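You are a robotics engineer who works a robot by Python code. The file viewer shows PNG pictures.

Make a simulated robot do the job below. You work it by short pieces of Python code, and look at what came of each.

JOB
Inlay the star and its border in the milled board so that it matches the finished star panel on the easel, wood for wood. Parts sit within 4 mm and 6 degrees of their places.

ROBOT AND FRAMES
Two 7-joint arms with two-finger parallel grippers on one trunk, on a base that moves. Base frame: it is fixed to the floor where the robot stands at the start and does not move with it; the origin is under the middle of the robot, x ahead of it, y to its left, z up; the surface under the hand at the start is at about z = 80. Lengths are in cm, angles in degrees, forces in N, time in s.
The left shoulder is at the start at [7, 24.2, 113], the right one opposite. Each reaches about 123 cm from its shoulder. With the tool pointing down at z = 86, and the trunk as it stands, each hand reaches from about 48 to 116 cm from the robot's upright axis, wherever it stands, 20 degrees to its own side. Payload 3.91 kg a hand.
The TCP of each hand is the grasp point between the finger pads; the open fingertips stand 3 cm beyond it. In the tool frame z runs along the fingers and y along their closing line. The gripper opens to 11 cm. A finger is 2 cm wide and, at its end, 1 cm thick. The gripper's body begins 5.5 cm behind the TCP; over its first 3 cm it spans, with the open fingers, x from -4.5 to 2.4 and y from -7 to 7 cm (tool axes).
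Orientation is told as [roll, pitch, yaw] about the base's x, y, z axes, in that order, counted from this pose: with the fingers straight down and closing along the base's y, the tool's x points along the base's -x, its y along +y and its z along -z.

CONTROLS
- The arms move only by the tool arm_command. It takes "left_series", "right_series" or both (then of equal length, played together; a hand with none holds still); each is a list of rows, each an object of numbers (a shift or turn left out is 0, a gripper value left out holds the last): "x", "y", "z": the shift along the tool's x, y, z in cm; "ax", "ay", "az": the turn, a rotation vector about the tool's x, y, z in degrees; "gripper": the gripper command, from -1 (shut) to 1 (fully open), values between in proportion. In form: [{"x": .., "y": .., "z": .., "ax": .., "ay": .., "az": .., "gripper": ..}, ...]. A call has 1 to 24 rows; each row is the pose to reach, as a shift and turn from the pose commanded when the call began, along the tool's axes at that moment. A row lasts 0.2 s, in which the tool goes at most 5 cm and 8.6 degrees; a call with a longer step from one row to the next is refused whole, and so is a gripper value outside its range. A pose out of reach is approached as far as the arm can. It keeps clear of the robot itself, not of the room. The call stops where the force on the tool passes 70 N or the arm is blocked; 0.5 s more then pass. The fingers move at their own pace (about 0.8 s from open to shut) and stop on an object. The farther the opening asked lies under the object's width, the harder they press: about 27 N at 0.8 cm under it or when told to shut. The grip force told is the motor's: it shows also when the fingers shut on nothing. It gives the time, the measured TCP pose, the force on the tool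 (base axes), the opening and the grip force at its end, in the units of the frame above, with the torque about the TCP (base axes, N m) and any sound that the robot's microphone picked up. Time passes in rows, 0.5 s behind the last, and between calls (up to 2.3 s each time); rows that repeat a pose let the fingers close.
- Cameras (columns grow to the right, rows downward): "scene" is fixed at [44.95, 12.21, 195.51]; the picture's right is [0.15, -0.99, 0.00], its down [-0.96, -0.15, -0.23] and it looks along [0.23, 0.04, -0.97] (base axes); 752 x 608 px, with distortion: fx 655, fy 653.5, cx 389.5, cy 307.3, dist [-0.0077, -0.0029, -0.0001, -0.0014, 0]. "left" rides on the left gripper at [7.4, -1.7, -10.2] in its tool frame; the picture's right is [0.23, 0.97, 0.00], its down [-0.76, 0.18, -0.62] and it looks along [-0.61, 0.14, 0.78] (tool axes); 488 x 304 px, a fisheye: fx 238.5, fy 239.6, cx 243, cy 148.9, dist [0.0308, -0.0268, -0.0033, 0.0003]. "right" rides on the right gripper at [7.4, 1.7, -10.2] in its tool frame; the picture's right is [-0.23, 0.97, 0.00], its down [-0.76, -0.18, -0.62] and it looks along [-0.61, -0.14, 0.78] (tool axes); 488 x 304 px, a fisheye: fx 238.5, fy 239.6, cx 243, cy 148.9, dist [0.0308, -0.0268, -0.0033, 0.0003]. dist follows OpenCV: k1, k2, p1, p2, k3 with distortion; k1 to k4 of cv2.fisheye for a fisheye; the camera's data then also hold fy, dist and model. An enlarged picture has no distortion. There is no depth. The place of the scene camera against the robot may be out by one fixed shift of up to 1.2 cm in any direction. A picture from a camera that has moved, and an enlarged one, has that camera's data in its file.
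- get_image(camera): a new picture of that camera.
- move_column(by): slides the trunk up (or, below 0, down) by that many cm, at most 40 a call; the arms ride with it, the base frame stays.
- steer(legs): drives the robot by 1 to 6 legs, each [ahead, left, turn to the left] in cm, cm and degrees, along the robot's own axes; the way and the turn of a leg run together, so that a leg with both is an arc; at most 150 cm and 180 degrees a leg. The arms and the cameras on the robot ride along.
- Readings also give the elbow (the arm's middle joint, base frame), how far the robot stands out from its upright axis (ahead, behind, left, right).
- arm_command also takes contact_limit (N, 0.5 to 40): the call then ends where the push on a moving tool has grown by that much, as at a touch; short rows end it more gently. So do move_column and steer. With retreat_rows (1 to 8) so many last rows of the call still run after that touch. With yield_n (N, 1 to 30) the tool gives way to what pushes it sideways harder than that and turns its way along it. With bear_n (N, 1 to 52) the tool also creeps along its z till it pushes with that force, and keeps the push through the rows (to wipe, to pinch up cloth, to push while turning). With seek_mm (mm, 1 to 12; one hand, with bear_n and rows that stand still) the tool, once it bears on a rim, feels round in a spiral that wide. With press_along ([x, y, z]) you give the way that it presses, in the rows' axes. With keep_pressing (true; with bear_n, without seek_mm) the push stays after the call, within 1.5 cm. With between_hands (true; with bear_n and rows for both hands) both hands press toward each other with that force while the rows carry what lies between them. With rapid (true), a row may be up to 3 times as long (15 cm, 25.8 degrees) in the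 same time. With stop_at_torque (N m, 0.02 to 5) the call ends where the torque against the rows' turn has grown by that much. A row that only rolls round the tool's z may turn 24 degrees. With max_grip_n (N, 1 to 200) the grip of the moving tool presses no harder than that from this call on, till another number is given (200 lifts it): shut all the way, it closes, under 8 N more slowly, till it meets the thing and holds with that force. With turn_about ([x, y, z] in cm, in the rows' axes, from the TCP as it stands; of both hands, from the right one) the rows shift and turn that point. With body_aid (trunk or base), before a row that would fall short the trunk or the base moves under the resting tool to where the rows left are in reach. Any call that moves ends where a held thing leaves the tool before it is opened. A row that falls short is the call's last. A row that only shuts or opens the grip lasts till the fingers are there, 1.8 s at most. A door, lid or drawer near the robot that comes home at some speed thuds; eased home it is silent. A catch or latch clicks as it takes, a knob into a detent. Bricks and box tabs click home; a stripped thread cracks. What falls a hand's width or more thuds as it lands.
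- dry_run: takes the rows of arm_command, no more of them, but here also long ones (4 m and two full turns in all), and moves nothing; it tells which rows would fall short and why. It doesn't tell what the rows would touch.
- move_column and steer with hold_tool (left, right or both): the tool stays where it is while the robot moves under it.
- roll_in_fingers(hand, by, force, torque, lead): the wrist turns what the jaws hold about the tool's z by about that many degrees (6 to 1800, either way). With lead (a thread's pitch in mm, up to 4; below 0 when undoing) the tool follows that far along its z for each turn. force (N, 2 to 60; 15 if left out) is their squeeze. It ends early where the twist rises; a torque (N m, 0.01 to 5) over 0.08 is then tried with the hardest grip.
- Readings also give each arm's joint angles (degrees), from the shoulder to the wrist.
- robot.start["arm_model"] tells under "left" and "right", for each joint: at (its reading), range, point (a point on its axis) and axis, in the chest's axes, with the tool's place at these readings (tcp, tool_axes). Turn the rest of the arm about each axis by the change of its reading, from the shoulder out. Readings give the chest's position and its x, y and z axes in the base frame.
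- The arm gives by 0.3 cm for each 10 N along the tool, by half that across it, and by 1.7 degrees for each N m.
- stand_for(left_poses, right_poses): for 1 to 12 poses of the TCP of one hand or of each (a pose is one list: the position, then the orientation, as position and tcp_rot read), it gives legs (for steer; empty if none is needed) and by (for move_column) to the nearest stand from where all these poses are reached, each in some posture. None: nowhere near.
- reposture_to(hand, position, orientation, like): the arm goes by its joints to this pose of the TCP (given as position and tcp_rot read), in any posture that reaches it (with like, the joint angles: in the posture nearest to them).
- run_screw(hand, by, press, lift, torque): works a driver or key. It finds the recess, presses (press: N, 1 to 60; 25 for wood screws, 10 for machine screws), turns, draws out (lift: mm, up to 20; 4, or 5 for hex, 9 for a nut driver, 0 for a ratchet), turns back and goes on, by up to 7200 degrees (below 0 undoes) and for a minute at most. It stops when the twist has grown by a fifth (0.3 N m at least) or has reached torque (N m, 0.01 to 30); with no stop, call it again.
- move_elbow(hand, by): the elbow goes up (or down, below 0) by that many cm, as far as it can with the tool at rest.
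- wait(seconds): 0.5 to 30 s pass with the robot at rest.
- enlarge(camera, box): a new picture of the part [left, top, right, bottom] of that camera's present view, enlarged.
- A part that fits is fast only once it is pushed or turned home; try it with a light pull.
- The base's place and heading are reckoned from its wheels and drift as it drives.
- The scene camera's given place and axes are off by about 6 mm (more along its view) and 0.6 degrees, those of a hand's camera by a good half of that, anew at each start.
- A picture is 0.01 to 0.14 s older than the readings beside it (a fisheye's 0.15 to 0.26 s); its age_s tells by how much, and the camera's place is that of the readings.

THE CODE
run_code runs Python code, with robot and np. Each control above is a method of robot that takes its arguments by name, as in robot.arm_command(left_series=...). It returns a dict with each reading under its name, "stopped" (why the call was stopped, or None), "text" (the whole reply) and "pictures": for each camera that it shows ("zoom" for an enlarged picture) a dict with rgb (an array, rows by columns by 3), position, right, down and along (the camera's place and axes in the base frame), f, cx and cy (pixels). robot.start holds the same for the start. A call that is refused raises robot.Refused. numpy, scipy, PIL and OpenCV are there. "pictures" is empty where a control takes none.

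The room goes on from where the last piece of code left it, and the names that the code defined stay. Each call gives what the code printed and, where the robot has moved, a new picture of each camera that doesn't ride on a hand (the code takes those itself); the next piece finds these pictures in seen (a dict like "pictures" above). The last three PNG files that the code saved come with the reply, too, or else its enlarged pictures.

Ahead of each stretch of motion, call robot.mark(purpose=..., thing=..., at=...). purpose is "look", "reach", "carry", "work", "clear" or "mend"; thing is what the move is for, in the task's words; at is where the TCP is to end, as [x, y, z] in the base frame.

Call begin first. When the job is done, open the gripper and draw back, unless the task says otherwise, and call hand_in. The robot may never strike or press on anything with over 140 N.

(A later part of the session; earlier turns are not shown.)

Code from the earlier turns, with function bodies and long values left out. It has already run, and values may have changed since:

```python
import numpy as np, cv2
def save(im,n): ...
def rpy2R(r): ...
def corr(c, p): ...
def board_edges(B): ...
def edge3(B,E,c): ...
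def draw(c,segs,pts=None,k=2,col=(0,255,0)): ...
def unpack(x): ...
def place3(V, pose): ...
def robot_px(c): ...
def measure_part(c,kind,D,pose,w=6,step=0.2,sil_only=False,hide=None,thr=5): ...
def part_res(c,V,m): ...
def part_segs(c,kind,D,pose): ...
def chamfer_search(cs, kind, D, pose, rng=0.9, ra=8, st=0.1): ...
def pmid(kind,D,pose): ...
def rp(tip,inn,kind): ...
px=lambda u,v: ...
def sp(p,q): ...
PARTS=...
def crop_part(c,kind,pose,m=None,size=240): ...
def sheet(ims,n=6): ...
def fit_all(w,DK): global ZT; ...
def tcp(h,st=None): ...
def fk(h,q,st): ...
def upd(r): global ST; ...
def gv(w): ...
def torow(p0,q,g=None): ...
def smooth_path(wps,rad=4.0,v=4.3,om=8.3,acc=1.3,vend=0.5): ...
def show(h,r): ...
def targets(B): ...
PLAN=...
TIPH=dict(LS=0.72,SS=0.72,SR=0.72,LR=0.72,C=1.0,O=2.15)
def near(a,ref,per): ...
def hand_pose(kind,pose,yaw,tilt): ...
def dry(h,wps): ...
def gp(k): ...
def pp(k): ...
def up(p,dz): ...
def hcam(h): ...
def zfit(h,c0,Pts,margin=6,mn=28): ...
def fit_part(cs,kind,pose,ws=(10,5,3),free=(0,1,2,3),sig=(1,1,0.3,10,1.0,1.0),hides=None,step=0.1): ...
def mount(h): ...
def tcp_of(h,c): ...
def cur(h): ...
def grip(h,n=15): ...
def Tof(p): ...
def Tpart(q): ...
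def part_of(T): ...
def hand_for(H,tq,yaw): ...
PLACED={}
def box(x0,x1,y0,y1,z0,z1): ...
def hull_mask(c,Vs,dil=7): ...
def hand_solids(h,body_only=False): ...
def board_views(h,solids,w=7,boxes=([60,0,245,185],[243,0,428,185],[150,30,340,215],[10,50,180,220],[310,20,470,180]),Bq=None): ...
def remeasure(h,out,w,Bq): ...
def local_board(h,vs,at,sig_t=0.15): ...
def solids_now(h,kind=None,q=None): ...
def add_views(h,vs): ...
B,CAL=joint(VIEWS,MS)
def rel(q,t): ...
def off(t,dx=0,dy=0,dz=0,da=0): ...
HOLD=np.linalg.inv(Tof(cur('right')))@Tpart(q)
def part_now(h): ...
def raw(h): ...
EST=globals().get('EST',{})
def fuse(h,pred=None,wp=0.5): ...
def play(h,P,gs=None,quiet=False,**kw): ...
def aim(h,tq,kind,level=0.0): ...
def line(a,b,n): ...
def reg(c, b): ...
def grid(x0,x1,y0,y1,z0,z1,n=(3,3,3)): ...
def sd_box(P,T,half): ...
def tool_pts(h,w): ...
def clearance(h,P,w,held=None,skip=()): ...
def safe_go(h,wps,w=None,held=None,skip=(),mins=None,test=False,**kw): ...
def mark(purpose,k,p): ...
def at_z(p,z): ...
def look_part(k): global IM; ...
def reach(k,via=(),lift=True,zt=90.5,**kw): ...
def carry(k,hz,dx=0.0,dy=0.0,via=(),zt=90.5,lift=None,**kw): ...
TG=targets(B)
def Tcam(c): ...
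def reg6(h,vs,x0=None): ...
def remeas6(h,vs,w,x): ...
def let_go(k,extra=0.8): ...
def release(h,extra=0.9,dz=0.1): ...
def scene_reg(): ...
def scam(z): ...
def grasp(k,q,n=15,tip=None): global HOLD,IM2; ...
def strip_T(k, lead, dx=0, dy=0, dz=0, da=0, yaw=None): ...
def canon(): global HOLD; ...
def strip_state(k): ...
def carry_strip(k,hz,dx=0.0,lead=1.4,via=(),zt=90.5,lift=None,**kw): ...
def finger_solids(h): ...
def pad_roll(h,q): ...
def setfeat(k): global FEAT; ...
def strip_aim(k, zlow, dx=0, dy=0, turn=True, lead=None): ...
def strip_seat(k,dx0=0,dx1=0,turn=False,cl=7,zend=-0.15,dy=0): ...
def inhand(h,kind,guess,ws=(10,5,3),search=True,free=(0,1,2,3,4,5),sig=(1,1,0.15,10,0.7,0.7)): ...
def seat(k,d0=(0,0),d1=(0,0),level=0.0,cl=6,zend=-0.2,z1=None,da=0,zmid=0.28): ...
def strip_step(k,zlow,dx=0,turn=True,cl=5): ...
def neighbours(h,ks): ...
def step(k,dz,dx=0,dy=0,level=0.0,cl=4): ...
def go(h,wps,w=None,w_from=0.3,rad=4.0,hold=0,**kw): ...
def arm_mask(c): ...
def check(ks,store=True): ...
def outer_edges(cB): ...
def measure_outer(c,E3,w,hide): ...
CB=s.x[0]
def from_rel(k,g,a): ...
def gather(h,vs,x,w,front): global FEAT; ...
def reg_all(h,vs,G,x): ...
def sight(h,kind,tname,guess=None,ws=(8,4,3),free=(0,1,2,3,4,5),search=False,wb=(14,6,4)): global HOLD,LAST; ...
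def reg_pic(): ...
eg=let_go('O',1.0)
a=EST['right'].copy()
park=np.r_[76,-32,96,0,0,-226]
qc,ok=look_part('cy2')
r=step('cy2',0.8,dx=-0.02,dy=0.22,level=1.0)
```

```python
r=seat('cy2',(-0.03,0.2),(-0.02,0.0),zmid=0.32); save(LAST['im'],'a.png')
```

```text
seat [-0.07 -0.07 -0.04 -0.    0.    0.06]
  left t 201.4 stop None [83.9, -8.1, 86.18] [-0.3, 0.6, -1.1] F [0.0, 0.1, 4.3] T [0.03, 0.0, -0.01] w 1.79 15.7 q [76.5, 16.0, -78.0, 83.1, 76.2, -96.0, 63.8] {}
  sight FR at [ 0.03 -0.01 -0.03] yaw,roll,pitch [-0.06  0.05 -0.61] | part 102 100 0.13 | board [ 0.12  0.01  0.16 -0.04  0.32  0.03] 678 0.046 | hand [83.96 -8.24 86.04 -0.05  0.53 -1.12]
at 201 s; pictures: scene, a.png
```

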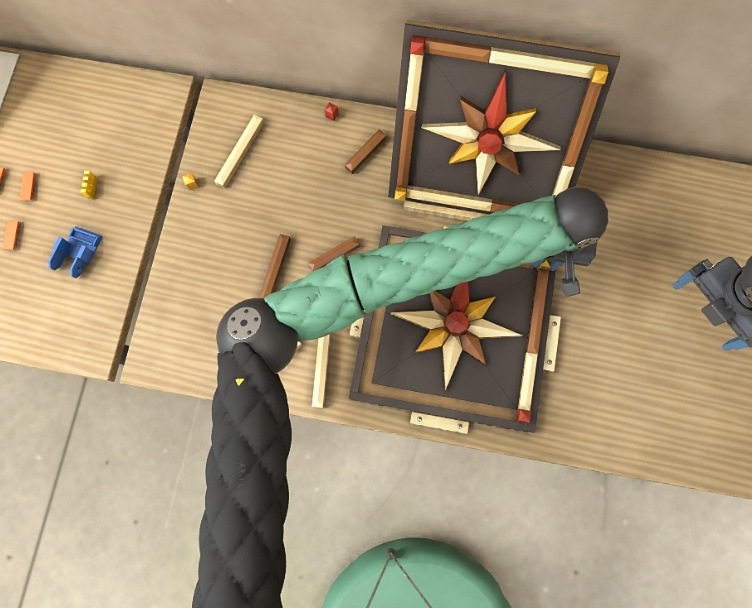

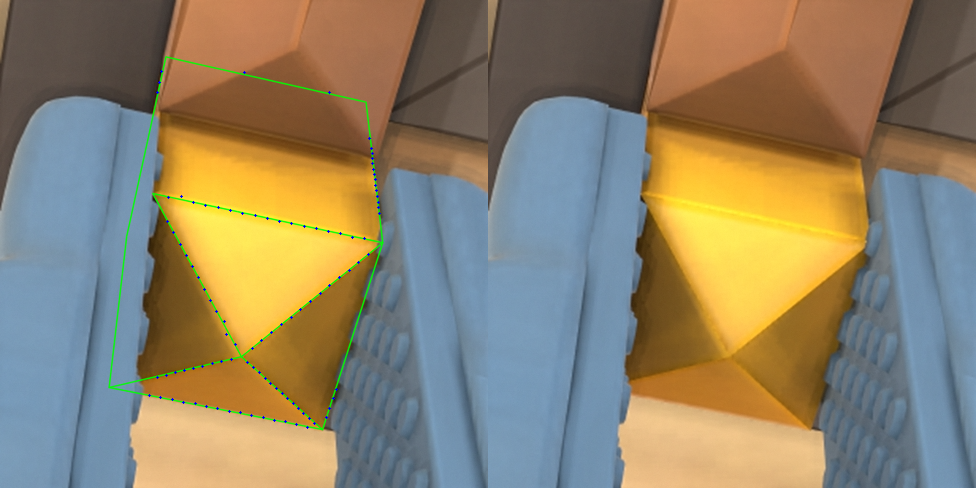

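```python
eg=let_go('cy2',0.8); assert eg[2]<0.25
TIPH['C']=1.0; PLAN['cr1']=('left','FL',-19,-1,25); setfeat('cr1'); g=gp('cr1'); Rz=rpy2R(g[3:])[:,2]; top=g.copy(); top[:3]-=Rz*5
print(clearance('left',[top,g],4.4,skip=('cr1',))); via=[np.r_[85,30,91,0,-12,-10]]
print(dry('left',[at_z(EST['left'],91)]+via+[top,g]))
q,ok=reach('cr1',via=via,mins=dict(board=-0.05,part=0.05),rad=7.0,zt=91); save(IM,'a.png'); print(ok)
```

```text
left t 202.8 stop None [83.93, -8.21, 86.25] [-0.2, 0.9, -1.2] F [-0.5, -0.2, -0.1] T [0.01, 0.02, -0.02] w 2.61 0.1 q [76.5, 16.0, -77.9, 83.1, 76.4, -96.2, 63.8] {}
  sight FR at [ 0.06 -0.1  -0.06] yaw,roll,pitch [-0.42  0.47 -0.12] | part 71 60 0.14 | board [-0.07 -0.09  0.3  -0.15  0.19 -0.  ] 654 0.046 | hand [83.95 -8.25 86.    0.    0.61 -1.12]
({'easel': 9.6, 'wall': 1.4, 'part': 5.0, 'board': 17.6, 'hand': 61.9}, 'sb1')
every row is in reach
  rows 18 clear ({'easel': 4.2, 'wall': 22.3, 'part': 0.3, 'board': 1.2, 'hand': 12.7}, 'cy2') ({'easel': 6.0, 'wall': 2.5, 'part': 1.4, 'board': 6.0, 'hand': 30.8}, 'cr1')
  left t 206.9 stop None [106.03, 36.1, 87.05] [-0.2, -25.1, -18.8] F [0.2, 0.4, -1.3] T [0.01, 0.0, 0.02] w 4.39 0.1 q [75.0, 38.7, -70.2, 64.7, 72.9, -68.5, 4.9] {}
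  look cr1 was [108.63  35.24  80.25 -19.06] now [108.48  35.11  79.8  -19.57] 134 120 0.35
True
at 207 s; pictures: scene, a.png
```

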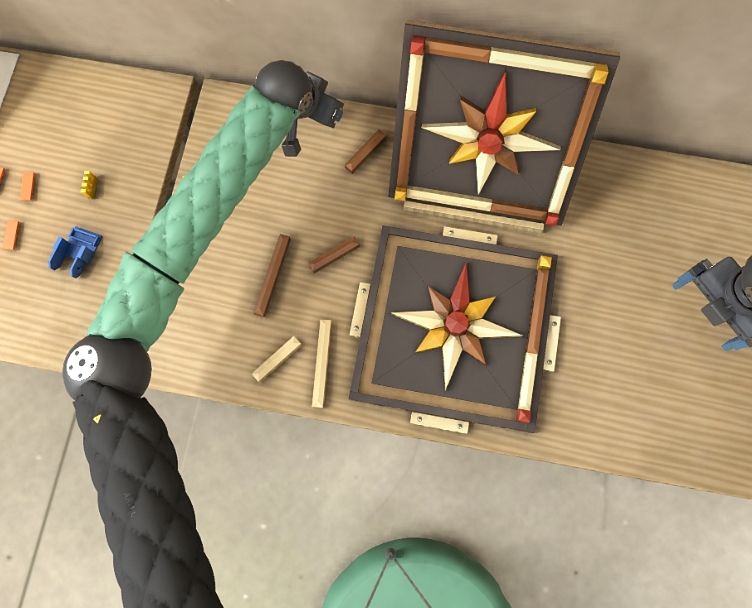

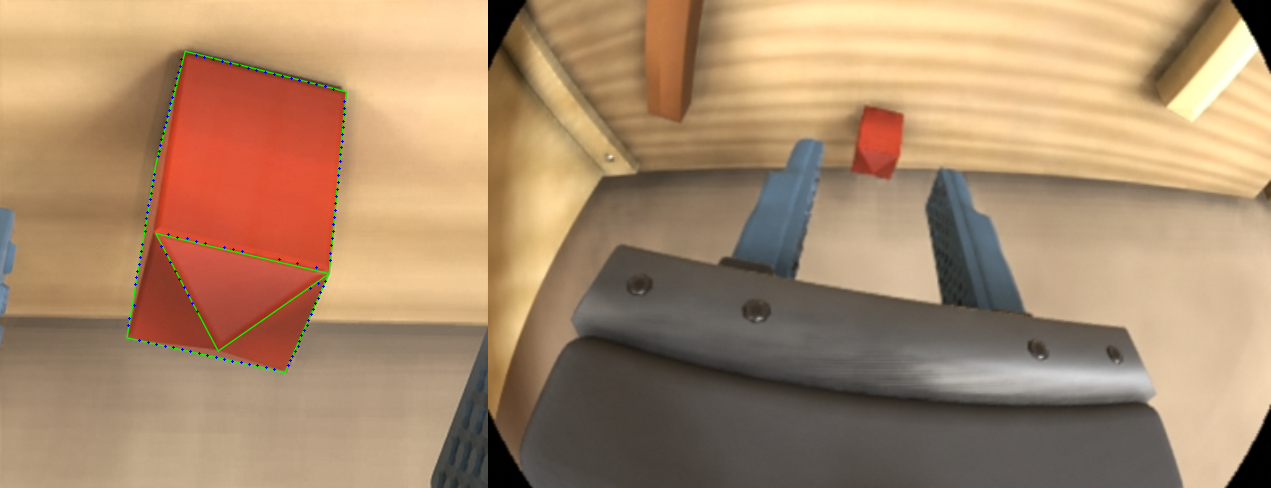

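```python
grasp('cr1',q); save(IM2,'a.png')
a=EST['left'].copy(); lift=a.copy(); lift[:3]+=[-2.5,0.5,6.3]
e=carry('cr1',1.25,dx=-0.3,lift=lift,via=[np.r_[87,29,90.5,0,-25,-8]],hold=2,rad=5.0); save(LAST['im'],'b.png'); save(reg_pic(),'c.png'); print(HOLD[:3].round(3))
```

```text
grasp [107.28  35.54  84.08   0.   -25.   -19.57] from [105.97  35.95  86.94  -0.17 -25.15 -18.79]
  left t 207.8 stop None [107.33, 35.71, 84.11] [-0.1, -25.1, -19.3] F [-0.3, -0.3, -0.3] T [0.0, -0.05, -0.01] w 4.39 0.0 q [74.1, 36.8, -71.2, 61.1, 73.2, -66.1, 2.9] {}
  left t 209.6 stop None [107.41, 35.71, 84.08] [-0.1, -24.7, -19.4] F [0.1, 0.1, 0.6] T [-0.03, 0.02, -0.02] w 1.8 12.9 q [74.3, 36.5, -71.2, 60.7, 73.2, -66.5, 2.7] {}
  held [108.3   35.03  80.18 160.62   0.01   0.  ] 109 95 0.14 grip pt in tool [0.67 0.   4.1 ] cur [107.25  35.4   84.18  -0.02 -24.8  -19.37]
  target [ 83.01  19.19  85.33   0.   -24.8   -1.06]
  rows 12 clear ({'easel': 8.0, 'wall': 1.9, 'part': 5.0, 'board': 15.7, 'hand': 56.9}, 'sb1') ({'easel': 4.6, 'wall': 10.9, 'part': 3.5, 'board': 0.8, 'hand': 40.1}, 'sb2')
  left t 212.4 stop None [83.02, 19.48, 86.48] [0.1, -24.9, -1.5] F [0.3, 0.2, 0.0] T [0.04, 0.02, -0.01] w 1.84 12.6 q [70.8, 46.0, -74.8, 107.4, 56.0, -81.4, 58.4] {}
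  sight FL at [-0.17  0.18  1.17] yaw,roll,pitch [-0.3  -0.2   0.48] | part 104 95 0.18 | board [0.04 0.03 0.09 0.04 0.12 0.  ] 534 0.043 | hand [ 83.05  19.34  86.53   0.22 -25.04  -1.46]
[[ 0.91  -0.    -0.416  0.611]
 [-0.    -1.    -0.     0.019]
 [-0.416  0.    -0.91   4.17 ]]
at 212 s; pictures: scene, a.png, b.png, c.png
```

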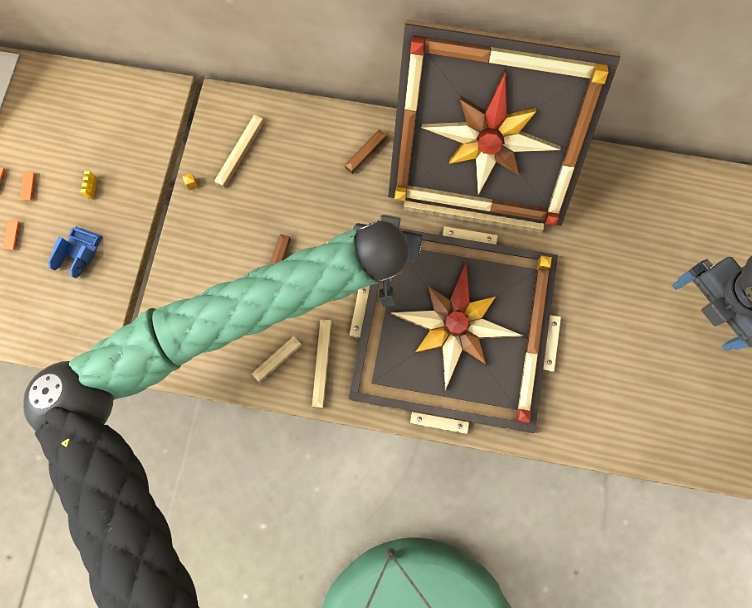

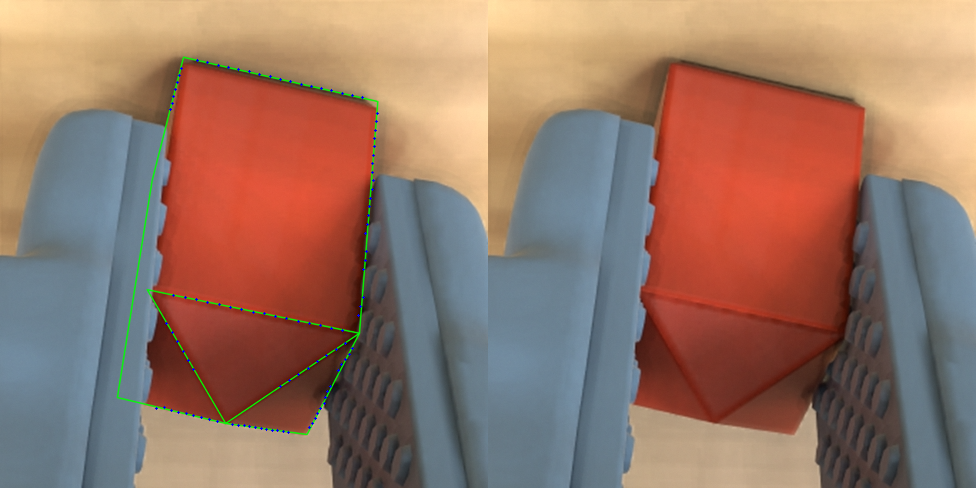

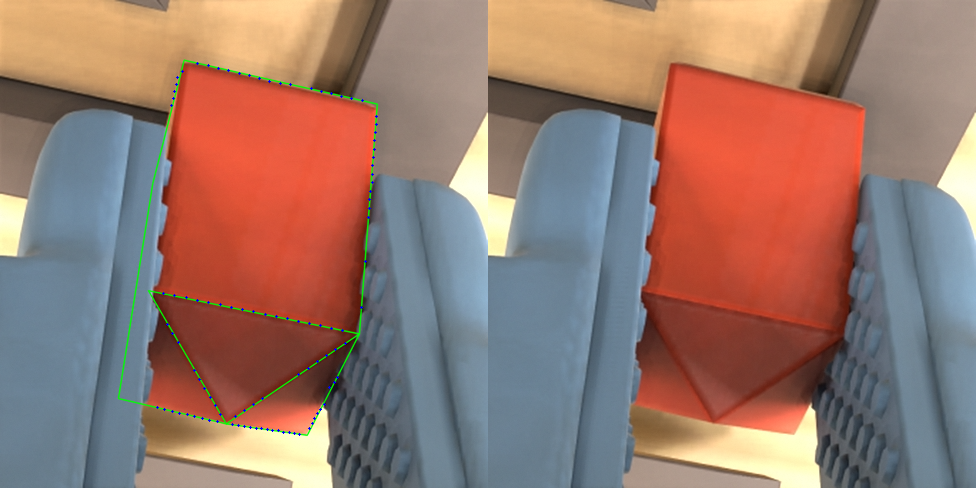

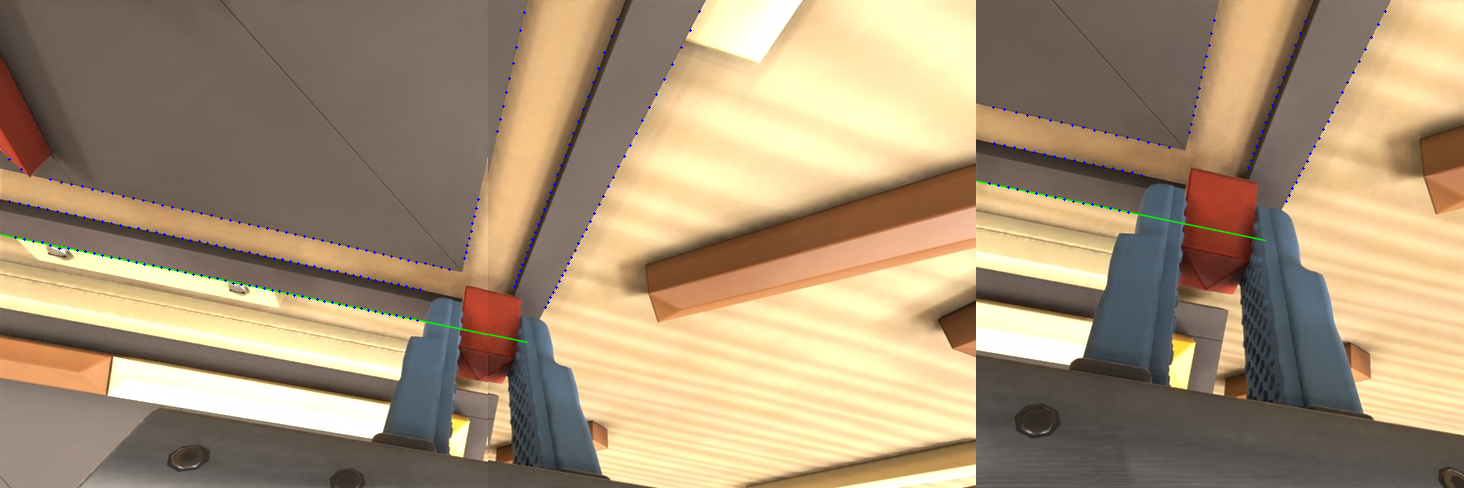

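```python
r=seat('cr1',(-0.22,0.0),(0.02,0.0),zmid=0.32,level=0.5); save(LAST['im'],'a.png')
```

```text
seat [-0.03 -0.18 -0.11 -0.11  0.24  0.35]
  left t 214.6 stop None [83.24, 19.19, 85.24] [0.1, -24.5, -0.8] F [-0.8, 0.2, 1.3] T [-0.03, -0.02, 0.0] w 1.84 12.6 q [70.2, 45.3, -74.9, 106.4, 55.6, -81.3, 58.7] {}
  sight FL at [-0.01 -0.03  0.06] yaw,roll,pitch [ 0.19 -0.15 -0.26] | part 106 102 0.12 | board [0.06 0.04 0.1  0.03 0.09 0.01] 509 0.05 | hand [ 83.33  19.14  85.39   0.16 -24.5   -0.94]
at 215 s; pictures: scene, a.png
```

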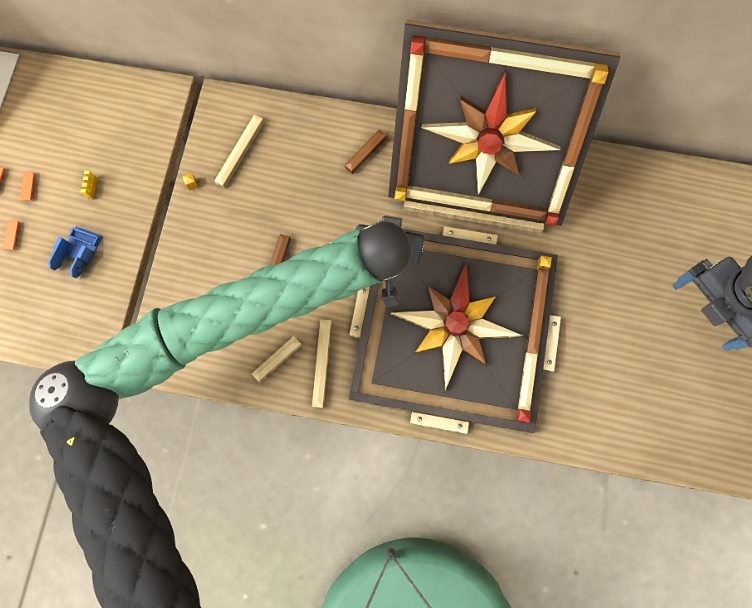

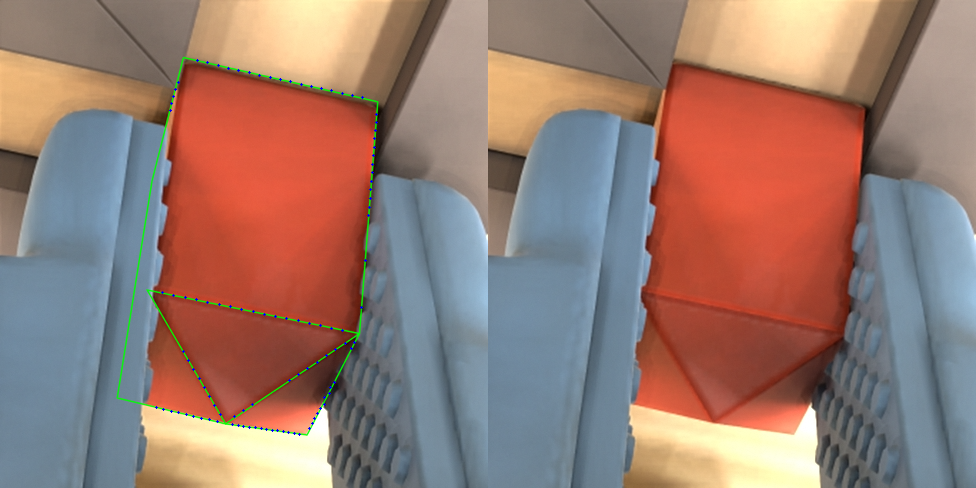

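```python
eg=let_go('cr1',0.8); assert eg[2]<0.25
setfeat('cy1'); TIPH['C']=1.1
q,ok=reach('cy1',mins=dict(board=-0.05,part=0.05),zt=91); save(IM,'a.png'); assert ok and np.linalg.norm(q[:2]-PARTS['cy1'][1][:2])<0.7
XS=scene_reg(); save(check(['cr1','cy2','cr2','lb2']),'c.png')
grasp('cy1',q)
e=carry('cy1',1.25,dx=0.3,hold=2,zt=91); save(LAST['im'],'b.png')
```

```text
left t 215.6 stop None [83.28, 19.26, 85.52] [0.2, -24.5, -0.8] F [0.3, -0.5, 0.0] T [-0.01, 0.02, 0.0] w 2.64 0.1 q [70.2, 45.4, -74.9, 106.5, 55.7, -81.4, 58.7] {}
  sight FL at [-0.   -0.11  0.06] yaw,roll,pitch [-0.11 -0.15  0.04] | part 156 155 0.16 | board [-0.05 -0.03  0.14 -0.01  0.08  0.03] 495 0.042 | hand [ 83.32  19.07  85.32   0.24 -24.47  -0.95]
  rows 15 clear ({'easel': 4.2, 'wall': 23.5, 'part': 0.4, 'board': 0.3, 'hand': 39.9}, 'cr1') ({'easel': 9.7, 'wall': 17.1, 'part': 1.7, 'board': 8.3, 'hand': 50.6}, 'cy1')
  left t 219.1 stop None [90.17, 59.31, 86.92] [-0.3, 0.0, 30.0] F [0.2, -0.3, 0.2] T [0.01, -0.01, -0.05] w 4.44 0.2 q [73.9, 55.4, -69.8, 70.3, 79.2, -92.6, 43.0] {}
  look cy1 was [90.06 58.81 80.25 30.35] now [89.91 58.85 80.04 29.86] 175 145 0.37
scene reg [ 0.01 -0.1   0.19 -0.02 -0.04  0.  ] 810 0.08
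cr1 FL [ 0.01 -0.11] 0.14 77 0.05
cy2 FR [ 0.02 -0.02] -0.17 112 0.04
cr2 NR [-0.08  0.02] -0.07 103 0.09
lb2 right_l [ 0.09 -0.05] -0.01 479 0.03
  grasp [89.91 58.85 84.17  0.    0.   29.86] from [89.97 59.3  86.89 -0.18 -0.01 30.04]
  left t 220.9 stop None [90.11, 58.61, 84.24] [-0.3, 0.0, 30.0] F [0.0, -0.5, 0.1] T [-0.01, -0.04, 0.0] w 4.44 0.1 q [72.0, 55.0, -69.8, 70.3, 78.6, -90.9, 43.4] {}
  left t 222.5 stop None [90.06, 58.54, 84.26] [-0.4, 0.0, 30.0] F [0.5, 0.4, 0.1] T [0.02, 0.02, 0.03] w 1.84 12.7 q [71.9, 55.0, -69.6, 70.4, 78.7, -90.9, 43.4] {}
  held [ 90.06  58.54  80.   209.98   0.32   0.  ] 129 125 0.31 grip pt in tool [-0.15  0.03  4.16] cur [89.94 58.46 84.15 -0.32  0.08 29.98]
  target [57.18 19.64 85.48 -0.    0.08 -1.06]
  rows 17 clear ({'easel': 25.7, 'wall': 17.2, 'part': 1.7, 'board': 23.3, 'hand': 66.4}, 'lc1') ({'easel': 23.7, 'wall': 27.3, 'part': 4.6, 'board': 0.8, 'hand': 43.8}, 'lc2')
  left t 226.9 stop None [57.32, 19.48, 86.45] [0.3, 0.5, -0.9] F [-0.3, 0.0, 1.0] T [0.0, 0.02, -0.01] w 1.81 15.2 q [67.9, 54.3, -73.4, 130.8, 79.1, -97.2, 73.0] {}
  sight NL at [ 0.7  -0.5   1.18] yaw,roll,pitch [ 0.08 -0.34 -0.1 ] | part 114 110 0.22 | board [-0.37  0.24  0.21  0.08  0.08  0.06] 429 0.088 | hand [57.6  19.11 86.64  0.34  0.44 -0.98]
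at 227 s; pictures: scene, a.png, c.png, b.png
```

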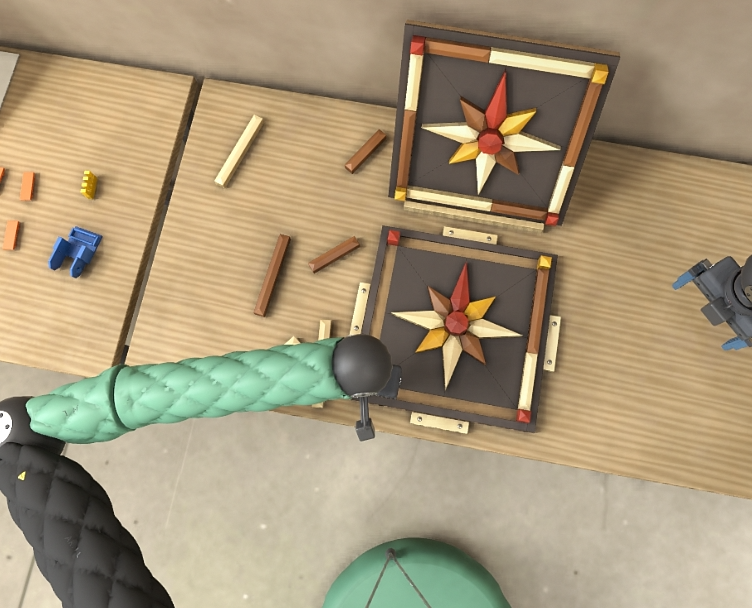

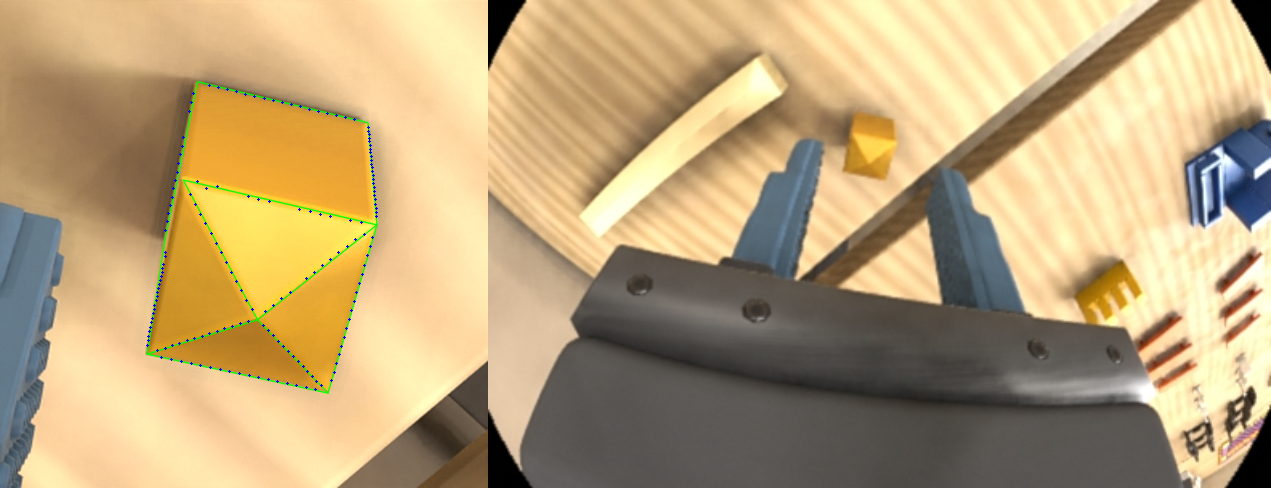

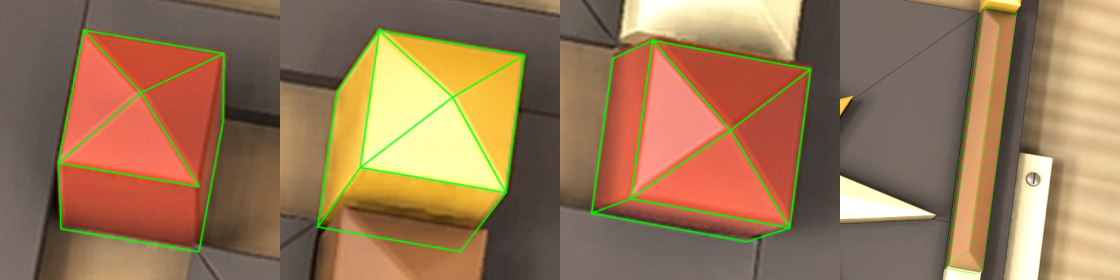

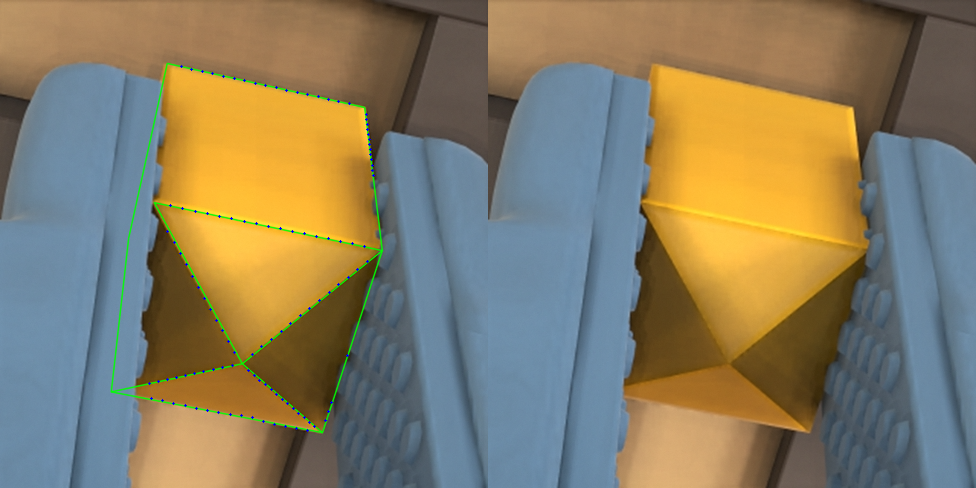

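```python
sight('left','C','NL',wb=(22,12,6,4))
vs=LAST['vs']; save(sheet([draw(corr(corr(v[0],CAL['left']),LAST['x']),list(edge3(B,board_edges(B),corr(v[0],CAL['left']))[0])+list(outer_edges(CB)),g[1],k=1) for v,g in zip(vs[:3],LAST['G'])],3),'c.png')
```

```text
sight NL at [ 0.69 -0.5   1.19] yaw,roll,pitch [ 0.08 -0.34 -0.01] | part 112 107 0.21 | board [-0.36  0.24  0.22  0.07  0.07  0.06] 431 0.087 | hand [57.6  19.11 86.64  0.34  0.43 -0.98]
at 227 s; pictures: c.png
```

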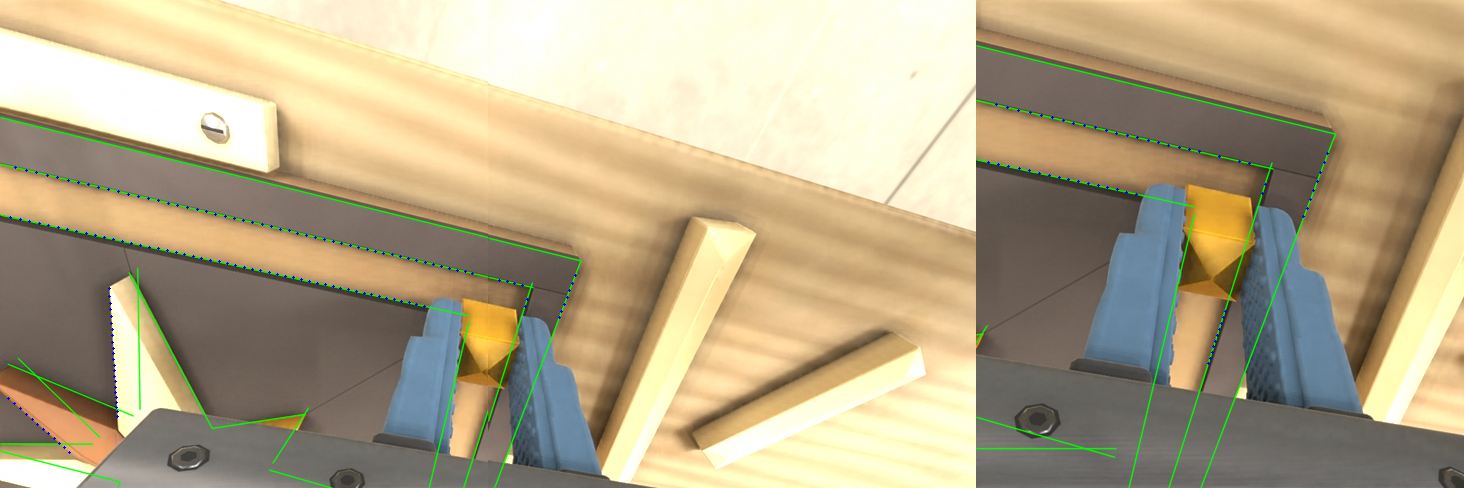

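```python
r=step('cy1',0.8,dx=0.22,dy=0.0); assert not r['stopped']
if abs(LAST['eg'][1])<0.17: r=seat('cy1',(0.2,0.0),(-0.01,0.0),zmid=0.32)
save(LAST['im'],'a.png')
```

```text
step [-0.47  0.51 -0.39  0.    0.   -0.08]
  left t 228.3 stop None [56.73, 19.83, 86.36] [0.3, 0.5, -1.0] F [0.0, -0.4, 1.0] T [-0.03, -0.01, 0.01] w 1.81 16.2 q [67.4, 55.1, -74.0, 131.3, 78.4, -96.5, 72.8] {}
  sight NL at [0.14 0.1  0.78] yaw,roll,pitch [ 0.08 -0.31  0.19] | part 114 110 0.18 | board [-0.16  0.09  0.25 -0.05  0.03 -0.01] 417 0.066 | hand [57.06 19.72 86.21  0.31  0.28 -0.98]
  seat [ 0.05 -0.1  -0.02  0.    0.   -0.08]
  left t 230.4 stop None [56.73, 19.76, 85.39] [0.1, 0.2, -1.0] F [1.6, -1.9, 3.7] T [-0.07, -0.1, -0.01] w 1.81 15.7 q [66.6, 55.1, -74.3, 131.3, 77.4, -95.9, 72.8] {}
  sight NL at [-0.02 -0.04  0.  ] yaw,roll,pitch [ 0.09 -0.4  -0.17] | part 97 90 0.07 | board [-0.16  0.09  0.24  0.13  0.16 -0.04] 363 0.056 | hand [56.95 19.6  85.37  0.4   0.38 -0.98]
at 230 s; pictures: scene, a.png
```

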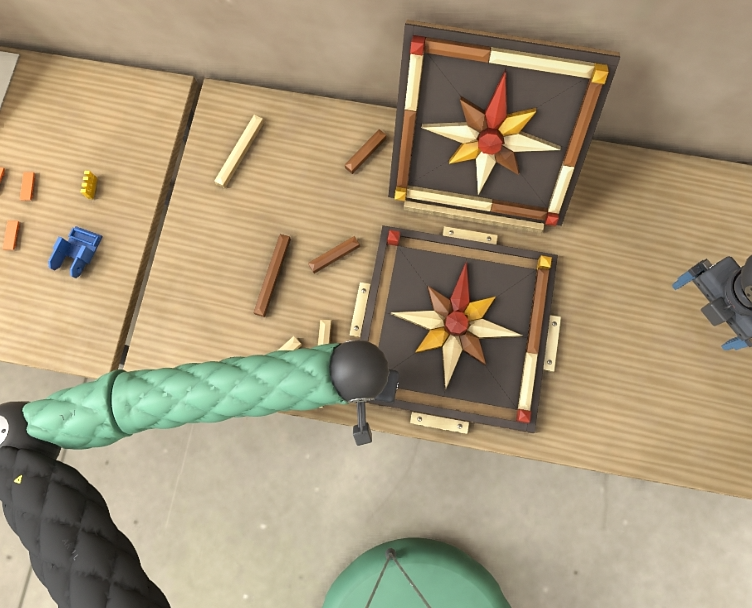

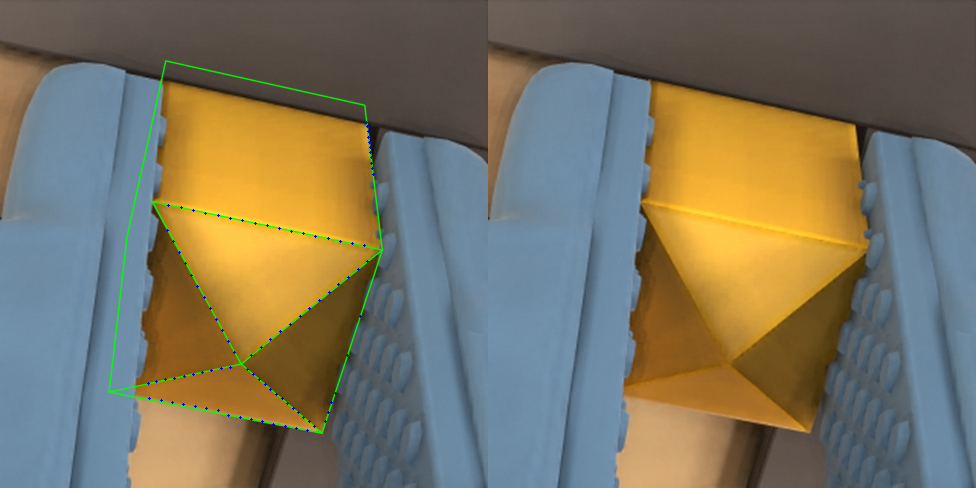

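```python
eg=let_go('cy1',0.8); assert eg[2]<0.25
setfeat('sc1'); q,ok=reach('sc1',mins=dict(board=-0.05,part=0.05)); save(IM,'a.png'); assert ok and np.linalg.norm(q[:2]-PARTS['sc1'][1][:2])<0.7
XS=scene_reg(); save(check(['cy1','cr1']),'c.png')
grasp('sc1',q)
carry_strip('sc1',1.35,dx=0.8,lead=1.6); save(LAST['im'],'b.png'); print(HOLD[:3].round(3))
```

```text
left t 231.4 stop None [56.57, 19.8, 85.48] [0.1, 0.2, -1.0] F [0.0, -0.1, 0.2] T [0.01, 0.06, 0.0] w 2.6 0.0 q [66.7, 55.1, -74.3, 131.4, 77.5, -96.0, 72.8] {}
  sight NL at [ 0.23 -0.02 -0.09] yaw,roll,pitch [-0.17  0.3   1.7 ] | part 129 97 0.36 | board [-0.21  0.15  0.39 -0.02  0.   -0.09] 369 0.064 | hand [56.91 19.61 85.42  0.21  0.24 -1.04]
  rows 9 clear ({'easel': 29.2, 'wall': 49.2, 'part': 0.3, 'board': 0.6, 'hand': 43.9}, 'cy1') ({'easel': 30.8, 'wall': 47.0, 'part': 2.3, 'board': 5.7, 'hand': 47.6}, 'sc1')
  left t 234.2 stop None [59.34, 36.15, 86.83] [-0.3, 0.0, -37.5] F [0.8, 0.2, 0.7] T [0.05, -0.02, 0.02] w 4.2 0.1 q [66.3, 71.6, -71.6, 126.9, 81.5, -90.7, 16.6] {}
  look sc1 was [ 59.55  36.04  80.25 -37.55] now [ 59.37  35.77  80.21 -37.67] 361 360 0.06
scene reg [ 0.06 -0.08  0.19 -0.01 -0.07 -0.  ] 801 0.09
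cy1 NL [ 0.24 -0.06] 0.05 46 0.08
cr1 FL [ 0.01 -0.11] 0.17 73 0.05
  grasp [ 59.37  35.77  83.99   0.     0.   -37.67] from [ 59.17  35.92  86.86  -0.23  -0.17 -37.55]
  left t 235.2 stop None [59.58, 36.06, 83.88] [0.2, 0.1, -38.0] F [-0.3, 0.4, -0.6] T [-0.03, 0.01, 0.0] w 4.2 0.1 q [64.2, 70.9, -72.8, 126.3, 78.4, -88.9, 16.3] {}
  left t 236.8 stop None [59.53, 35.93, 84.06] [0.2, 0.2, -38.0] F [-0.2, -0.4, 2.3] T [0.02, -0.05, -0.04] w 1.86 12.6 q [64.2, 70.8, -72.7, 126.2, 78.7, -89.0, 16.2] {}
  held [ 59.32  35.86  80.05 -38.08   0.     0.  ] 320 312 0.16 grip pt in tool [ 0.14 -0.    3.79] cur [ 59.44  35.76  83.83   0.1    0.23 -38.02]
  target [77.72 19.28 85.11  0.1  -1.37 -1.01]
  rows 11 clear ({'easel': 23.3, 'wall': 41.8, 'part': 2.8, 'board': 7.7, 'hand': 52.9}, 'lc2') ({'easel': 7.1, 'wall': 29.0, 'part': 0.9, 'board': 0.7, 'hand': 40.1}, 'cr1')
  left t 240.2 stop None [77.94, 19.71, 86.77] [-0.1, -1.5, -0.8] F [-0.2, 0.2, -0.5] T [-0.04, -0.01, -0.05] w 1.81 13.3 q [71.7, 44.4, -73.1, 104.1, 76.7, -95.6, 56.0] {}
  sight left_s at [-0.53  0.06  1.55] yaw,roll,pitch [ 0.15 -0.14  2.13] | part 330 329 0.15 | board [-0.23 -0.02  0.09 -0.1   0.27  0.06] 526 0.066 | hand [77.98 19.34 86.61  0.14 -1.49 -0.81]
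  strip: camera end [ 0.527 -0.049  1.364] other end [ 0.534 -0.074  1.729] yaw,roll,pitch [ 0.15 -0.14  2.13]
[[ 1.     0.002  0.011  0.142]
 [ 0.002 -1.     0.    -0.007]
 [ 0.011 -0.    -1.     3.741]]
at 240 s; pictures: scene, a.png, c.png, b.png
```

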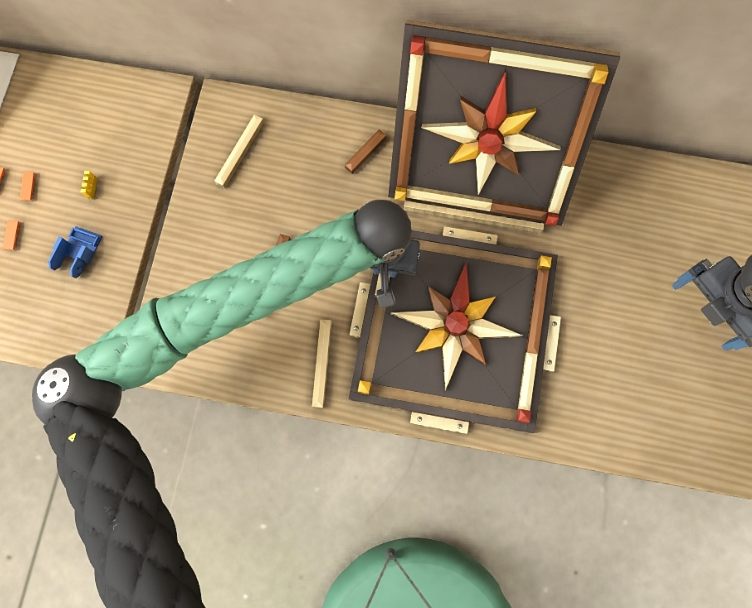

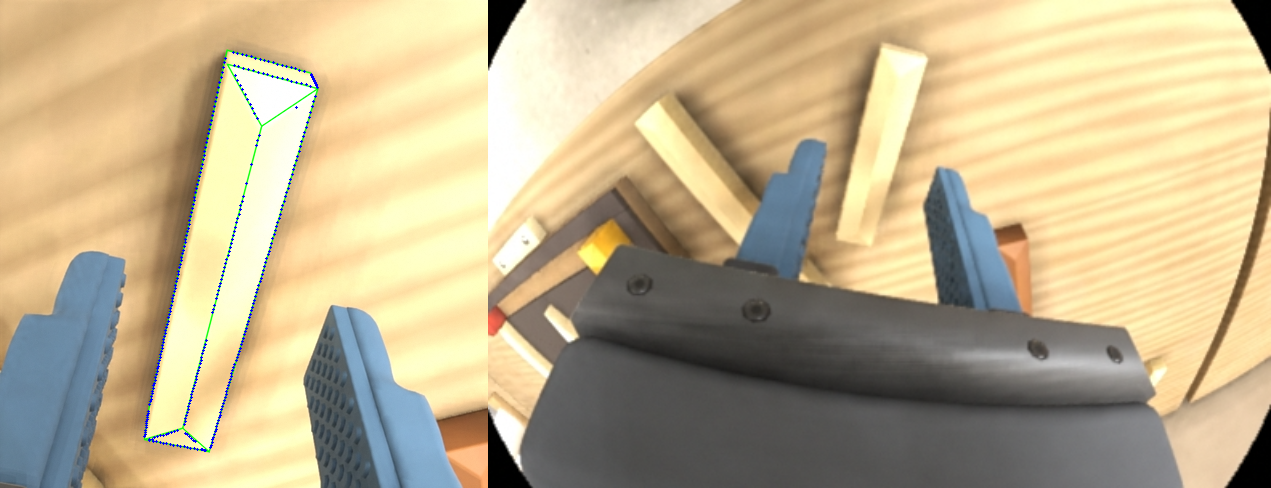

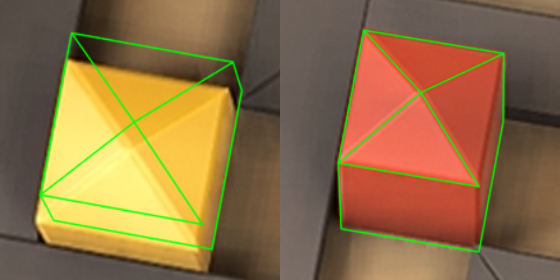

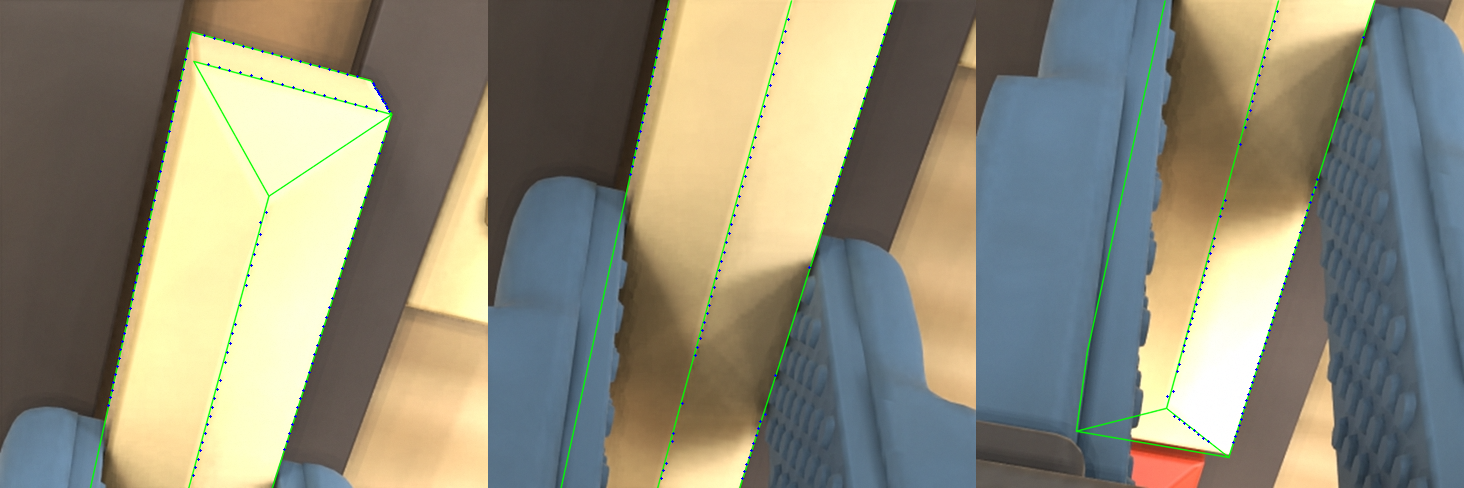

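```python
PLACED['cy1']=off(TG['NL'],dx=-0.03,dy=-0.03); check(['cy1']); setfeat('sc1')
qq,ends=strip_seat('sc1',0.42,0.0); save(LAST['im'],'a.png')
```

```text
cy1 NL [-0.08 -0.06] 0.01 101 0.14
  strip: camera end [ 0.527 -0.049  1.364] other end [ 0.534 -0.074  1.729] yaw,roll,pitch [ 0.15 -0.14  2.13]
  seat [ 0.11 -0.06 -0.1  -0.    0.    0.  ]
  left t 242.3 stop stopped in row 8 (left hand): the force on the tool changed by as much as was asked; the commanded pose now lies on the row's line, as far along as the tool got [77.8, 19.68, 85.64] [0.0, -1.1, -1.0] F [0.4, 0.3, -0.3] T [0.0, 0.04, 0.03] w 1.82 12.6 q [71.1, 44.2, -73.2, 103.9, 76.3, -95.4, 55.9] {}
  sight left_s at [-0.53  0.21  0.44] yaw,roll,pitch [ 0.11 -0.36  1.43] | part 329 322 0.22 | board [-0.17  0.15  0.08 -0.03  0.35  0.01] 414 0.06 | hand [77.96 19.43 85.67  0.36 -1.3  -0.79]
  strip: camera end [ 0.529 -0.198  0.316] other end [ 0.532 -0.216  0.56 ] yaw,roll,pitch [ 0.11 -0.36  1.43]
at 242 s; pictures: scene, a.png
```

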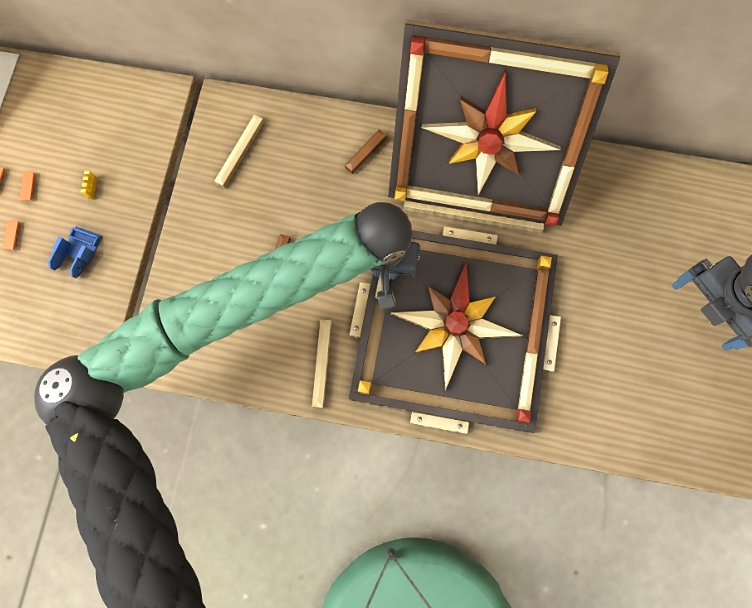

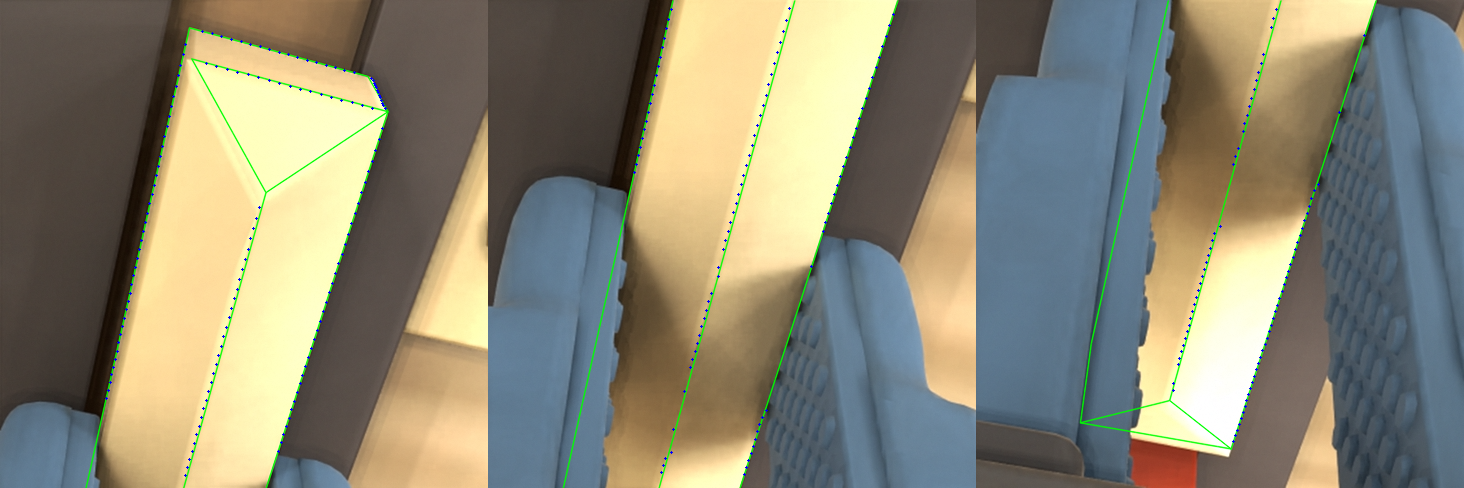

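```python
HOLD[2,3]=3.76; HOLD[1,3]=-0.005; HOLD[0,3]=0.14
sight('left','SS','left_s',ws=(14,8,3)); qq,ends=strip_state('sc1'); print(HOLD[:3].round(3)); save(LAST['im'],'a.png')
mark('mend','sc1',EST['left'])
a=EST['left'].copy(); t=strip_aim('sc1',0.68,dx=0.42,turn=False); print((t-a).round(2))
m_=a.copy(); m_[2]=t[2]
r=play('left',[(m_+t)/2,t,t]); sight('left','SS','left_s',ws=(12,6,3)); qq,ends=strip_state('sc1'); save(LAST['im'],'b.png')
```

```text
sight left_s at [-0.53  0.21  0.44] yaw,roll,pitch [ 0.12 -0.36  1.35] | part 334 327 0.21 | board [-0.17  0.15  0.08 -0.03  0.35  0.01] 413 0.058 | hand [77.96 19.43 85.67  0.36 -1.29 -0.79]
  strip: camera end [ 0.53  -0.197  0.321] other end [ 0.533 -0.218  0.551] yaw,roll,pitch [ 0.12 -0.36  1.35]
[[ 1.     0.003  0.001  0.107]
 [ 0.003 -1.     0.     0.035]
 [ 0.001 -0.    -1.     3.905]]
[ 0.11 -0.2   0.36 -0.    0.   -0.  ]
  left t 243.0 stop None [78.07, 19.56, 85.98] [0.0, -0.6, -0.9] F [-0.1, -0.4, -1.4] T [-0.01, 0.0, -0.02] w 1.82 13.0 q [71.3, 43.9, -73.1, 103.5, 76.8, -95.9, 55.9] {}
  sight left_s at [-0.55  0.1   0.68] yaw,roll,pitch [ 0.05 -0.23  0.44] | part 328 323 0.19 | board [-0.12 -0.08  0.06 -0.07  0.25  0.  ] 420 0.056 | hand [77.99 19.33 85.87  0.23 -0.74 -0.81]
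  strip: camera end [ 0.55  -0.092  0.646] other end [ 0.55  -0.101  0.722] yaw,roll,pitch [ 0.05 -0.23  0.44]
at 243 s; pictures: scene, a.png, b.png
```

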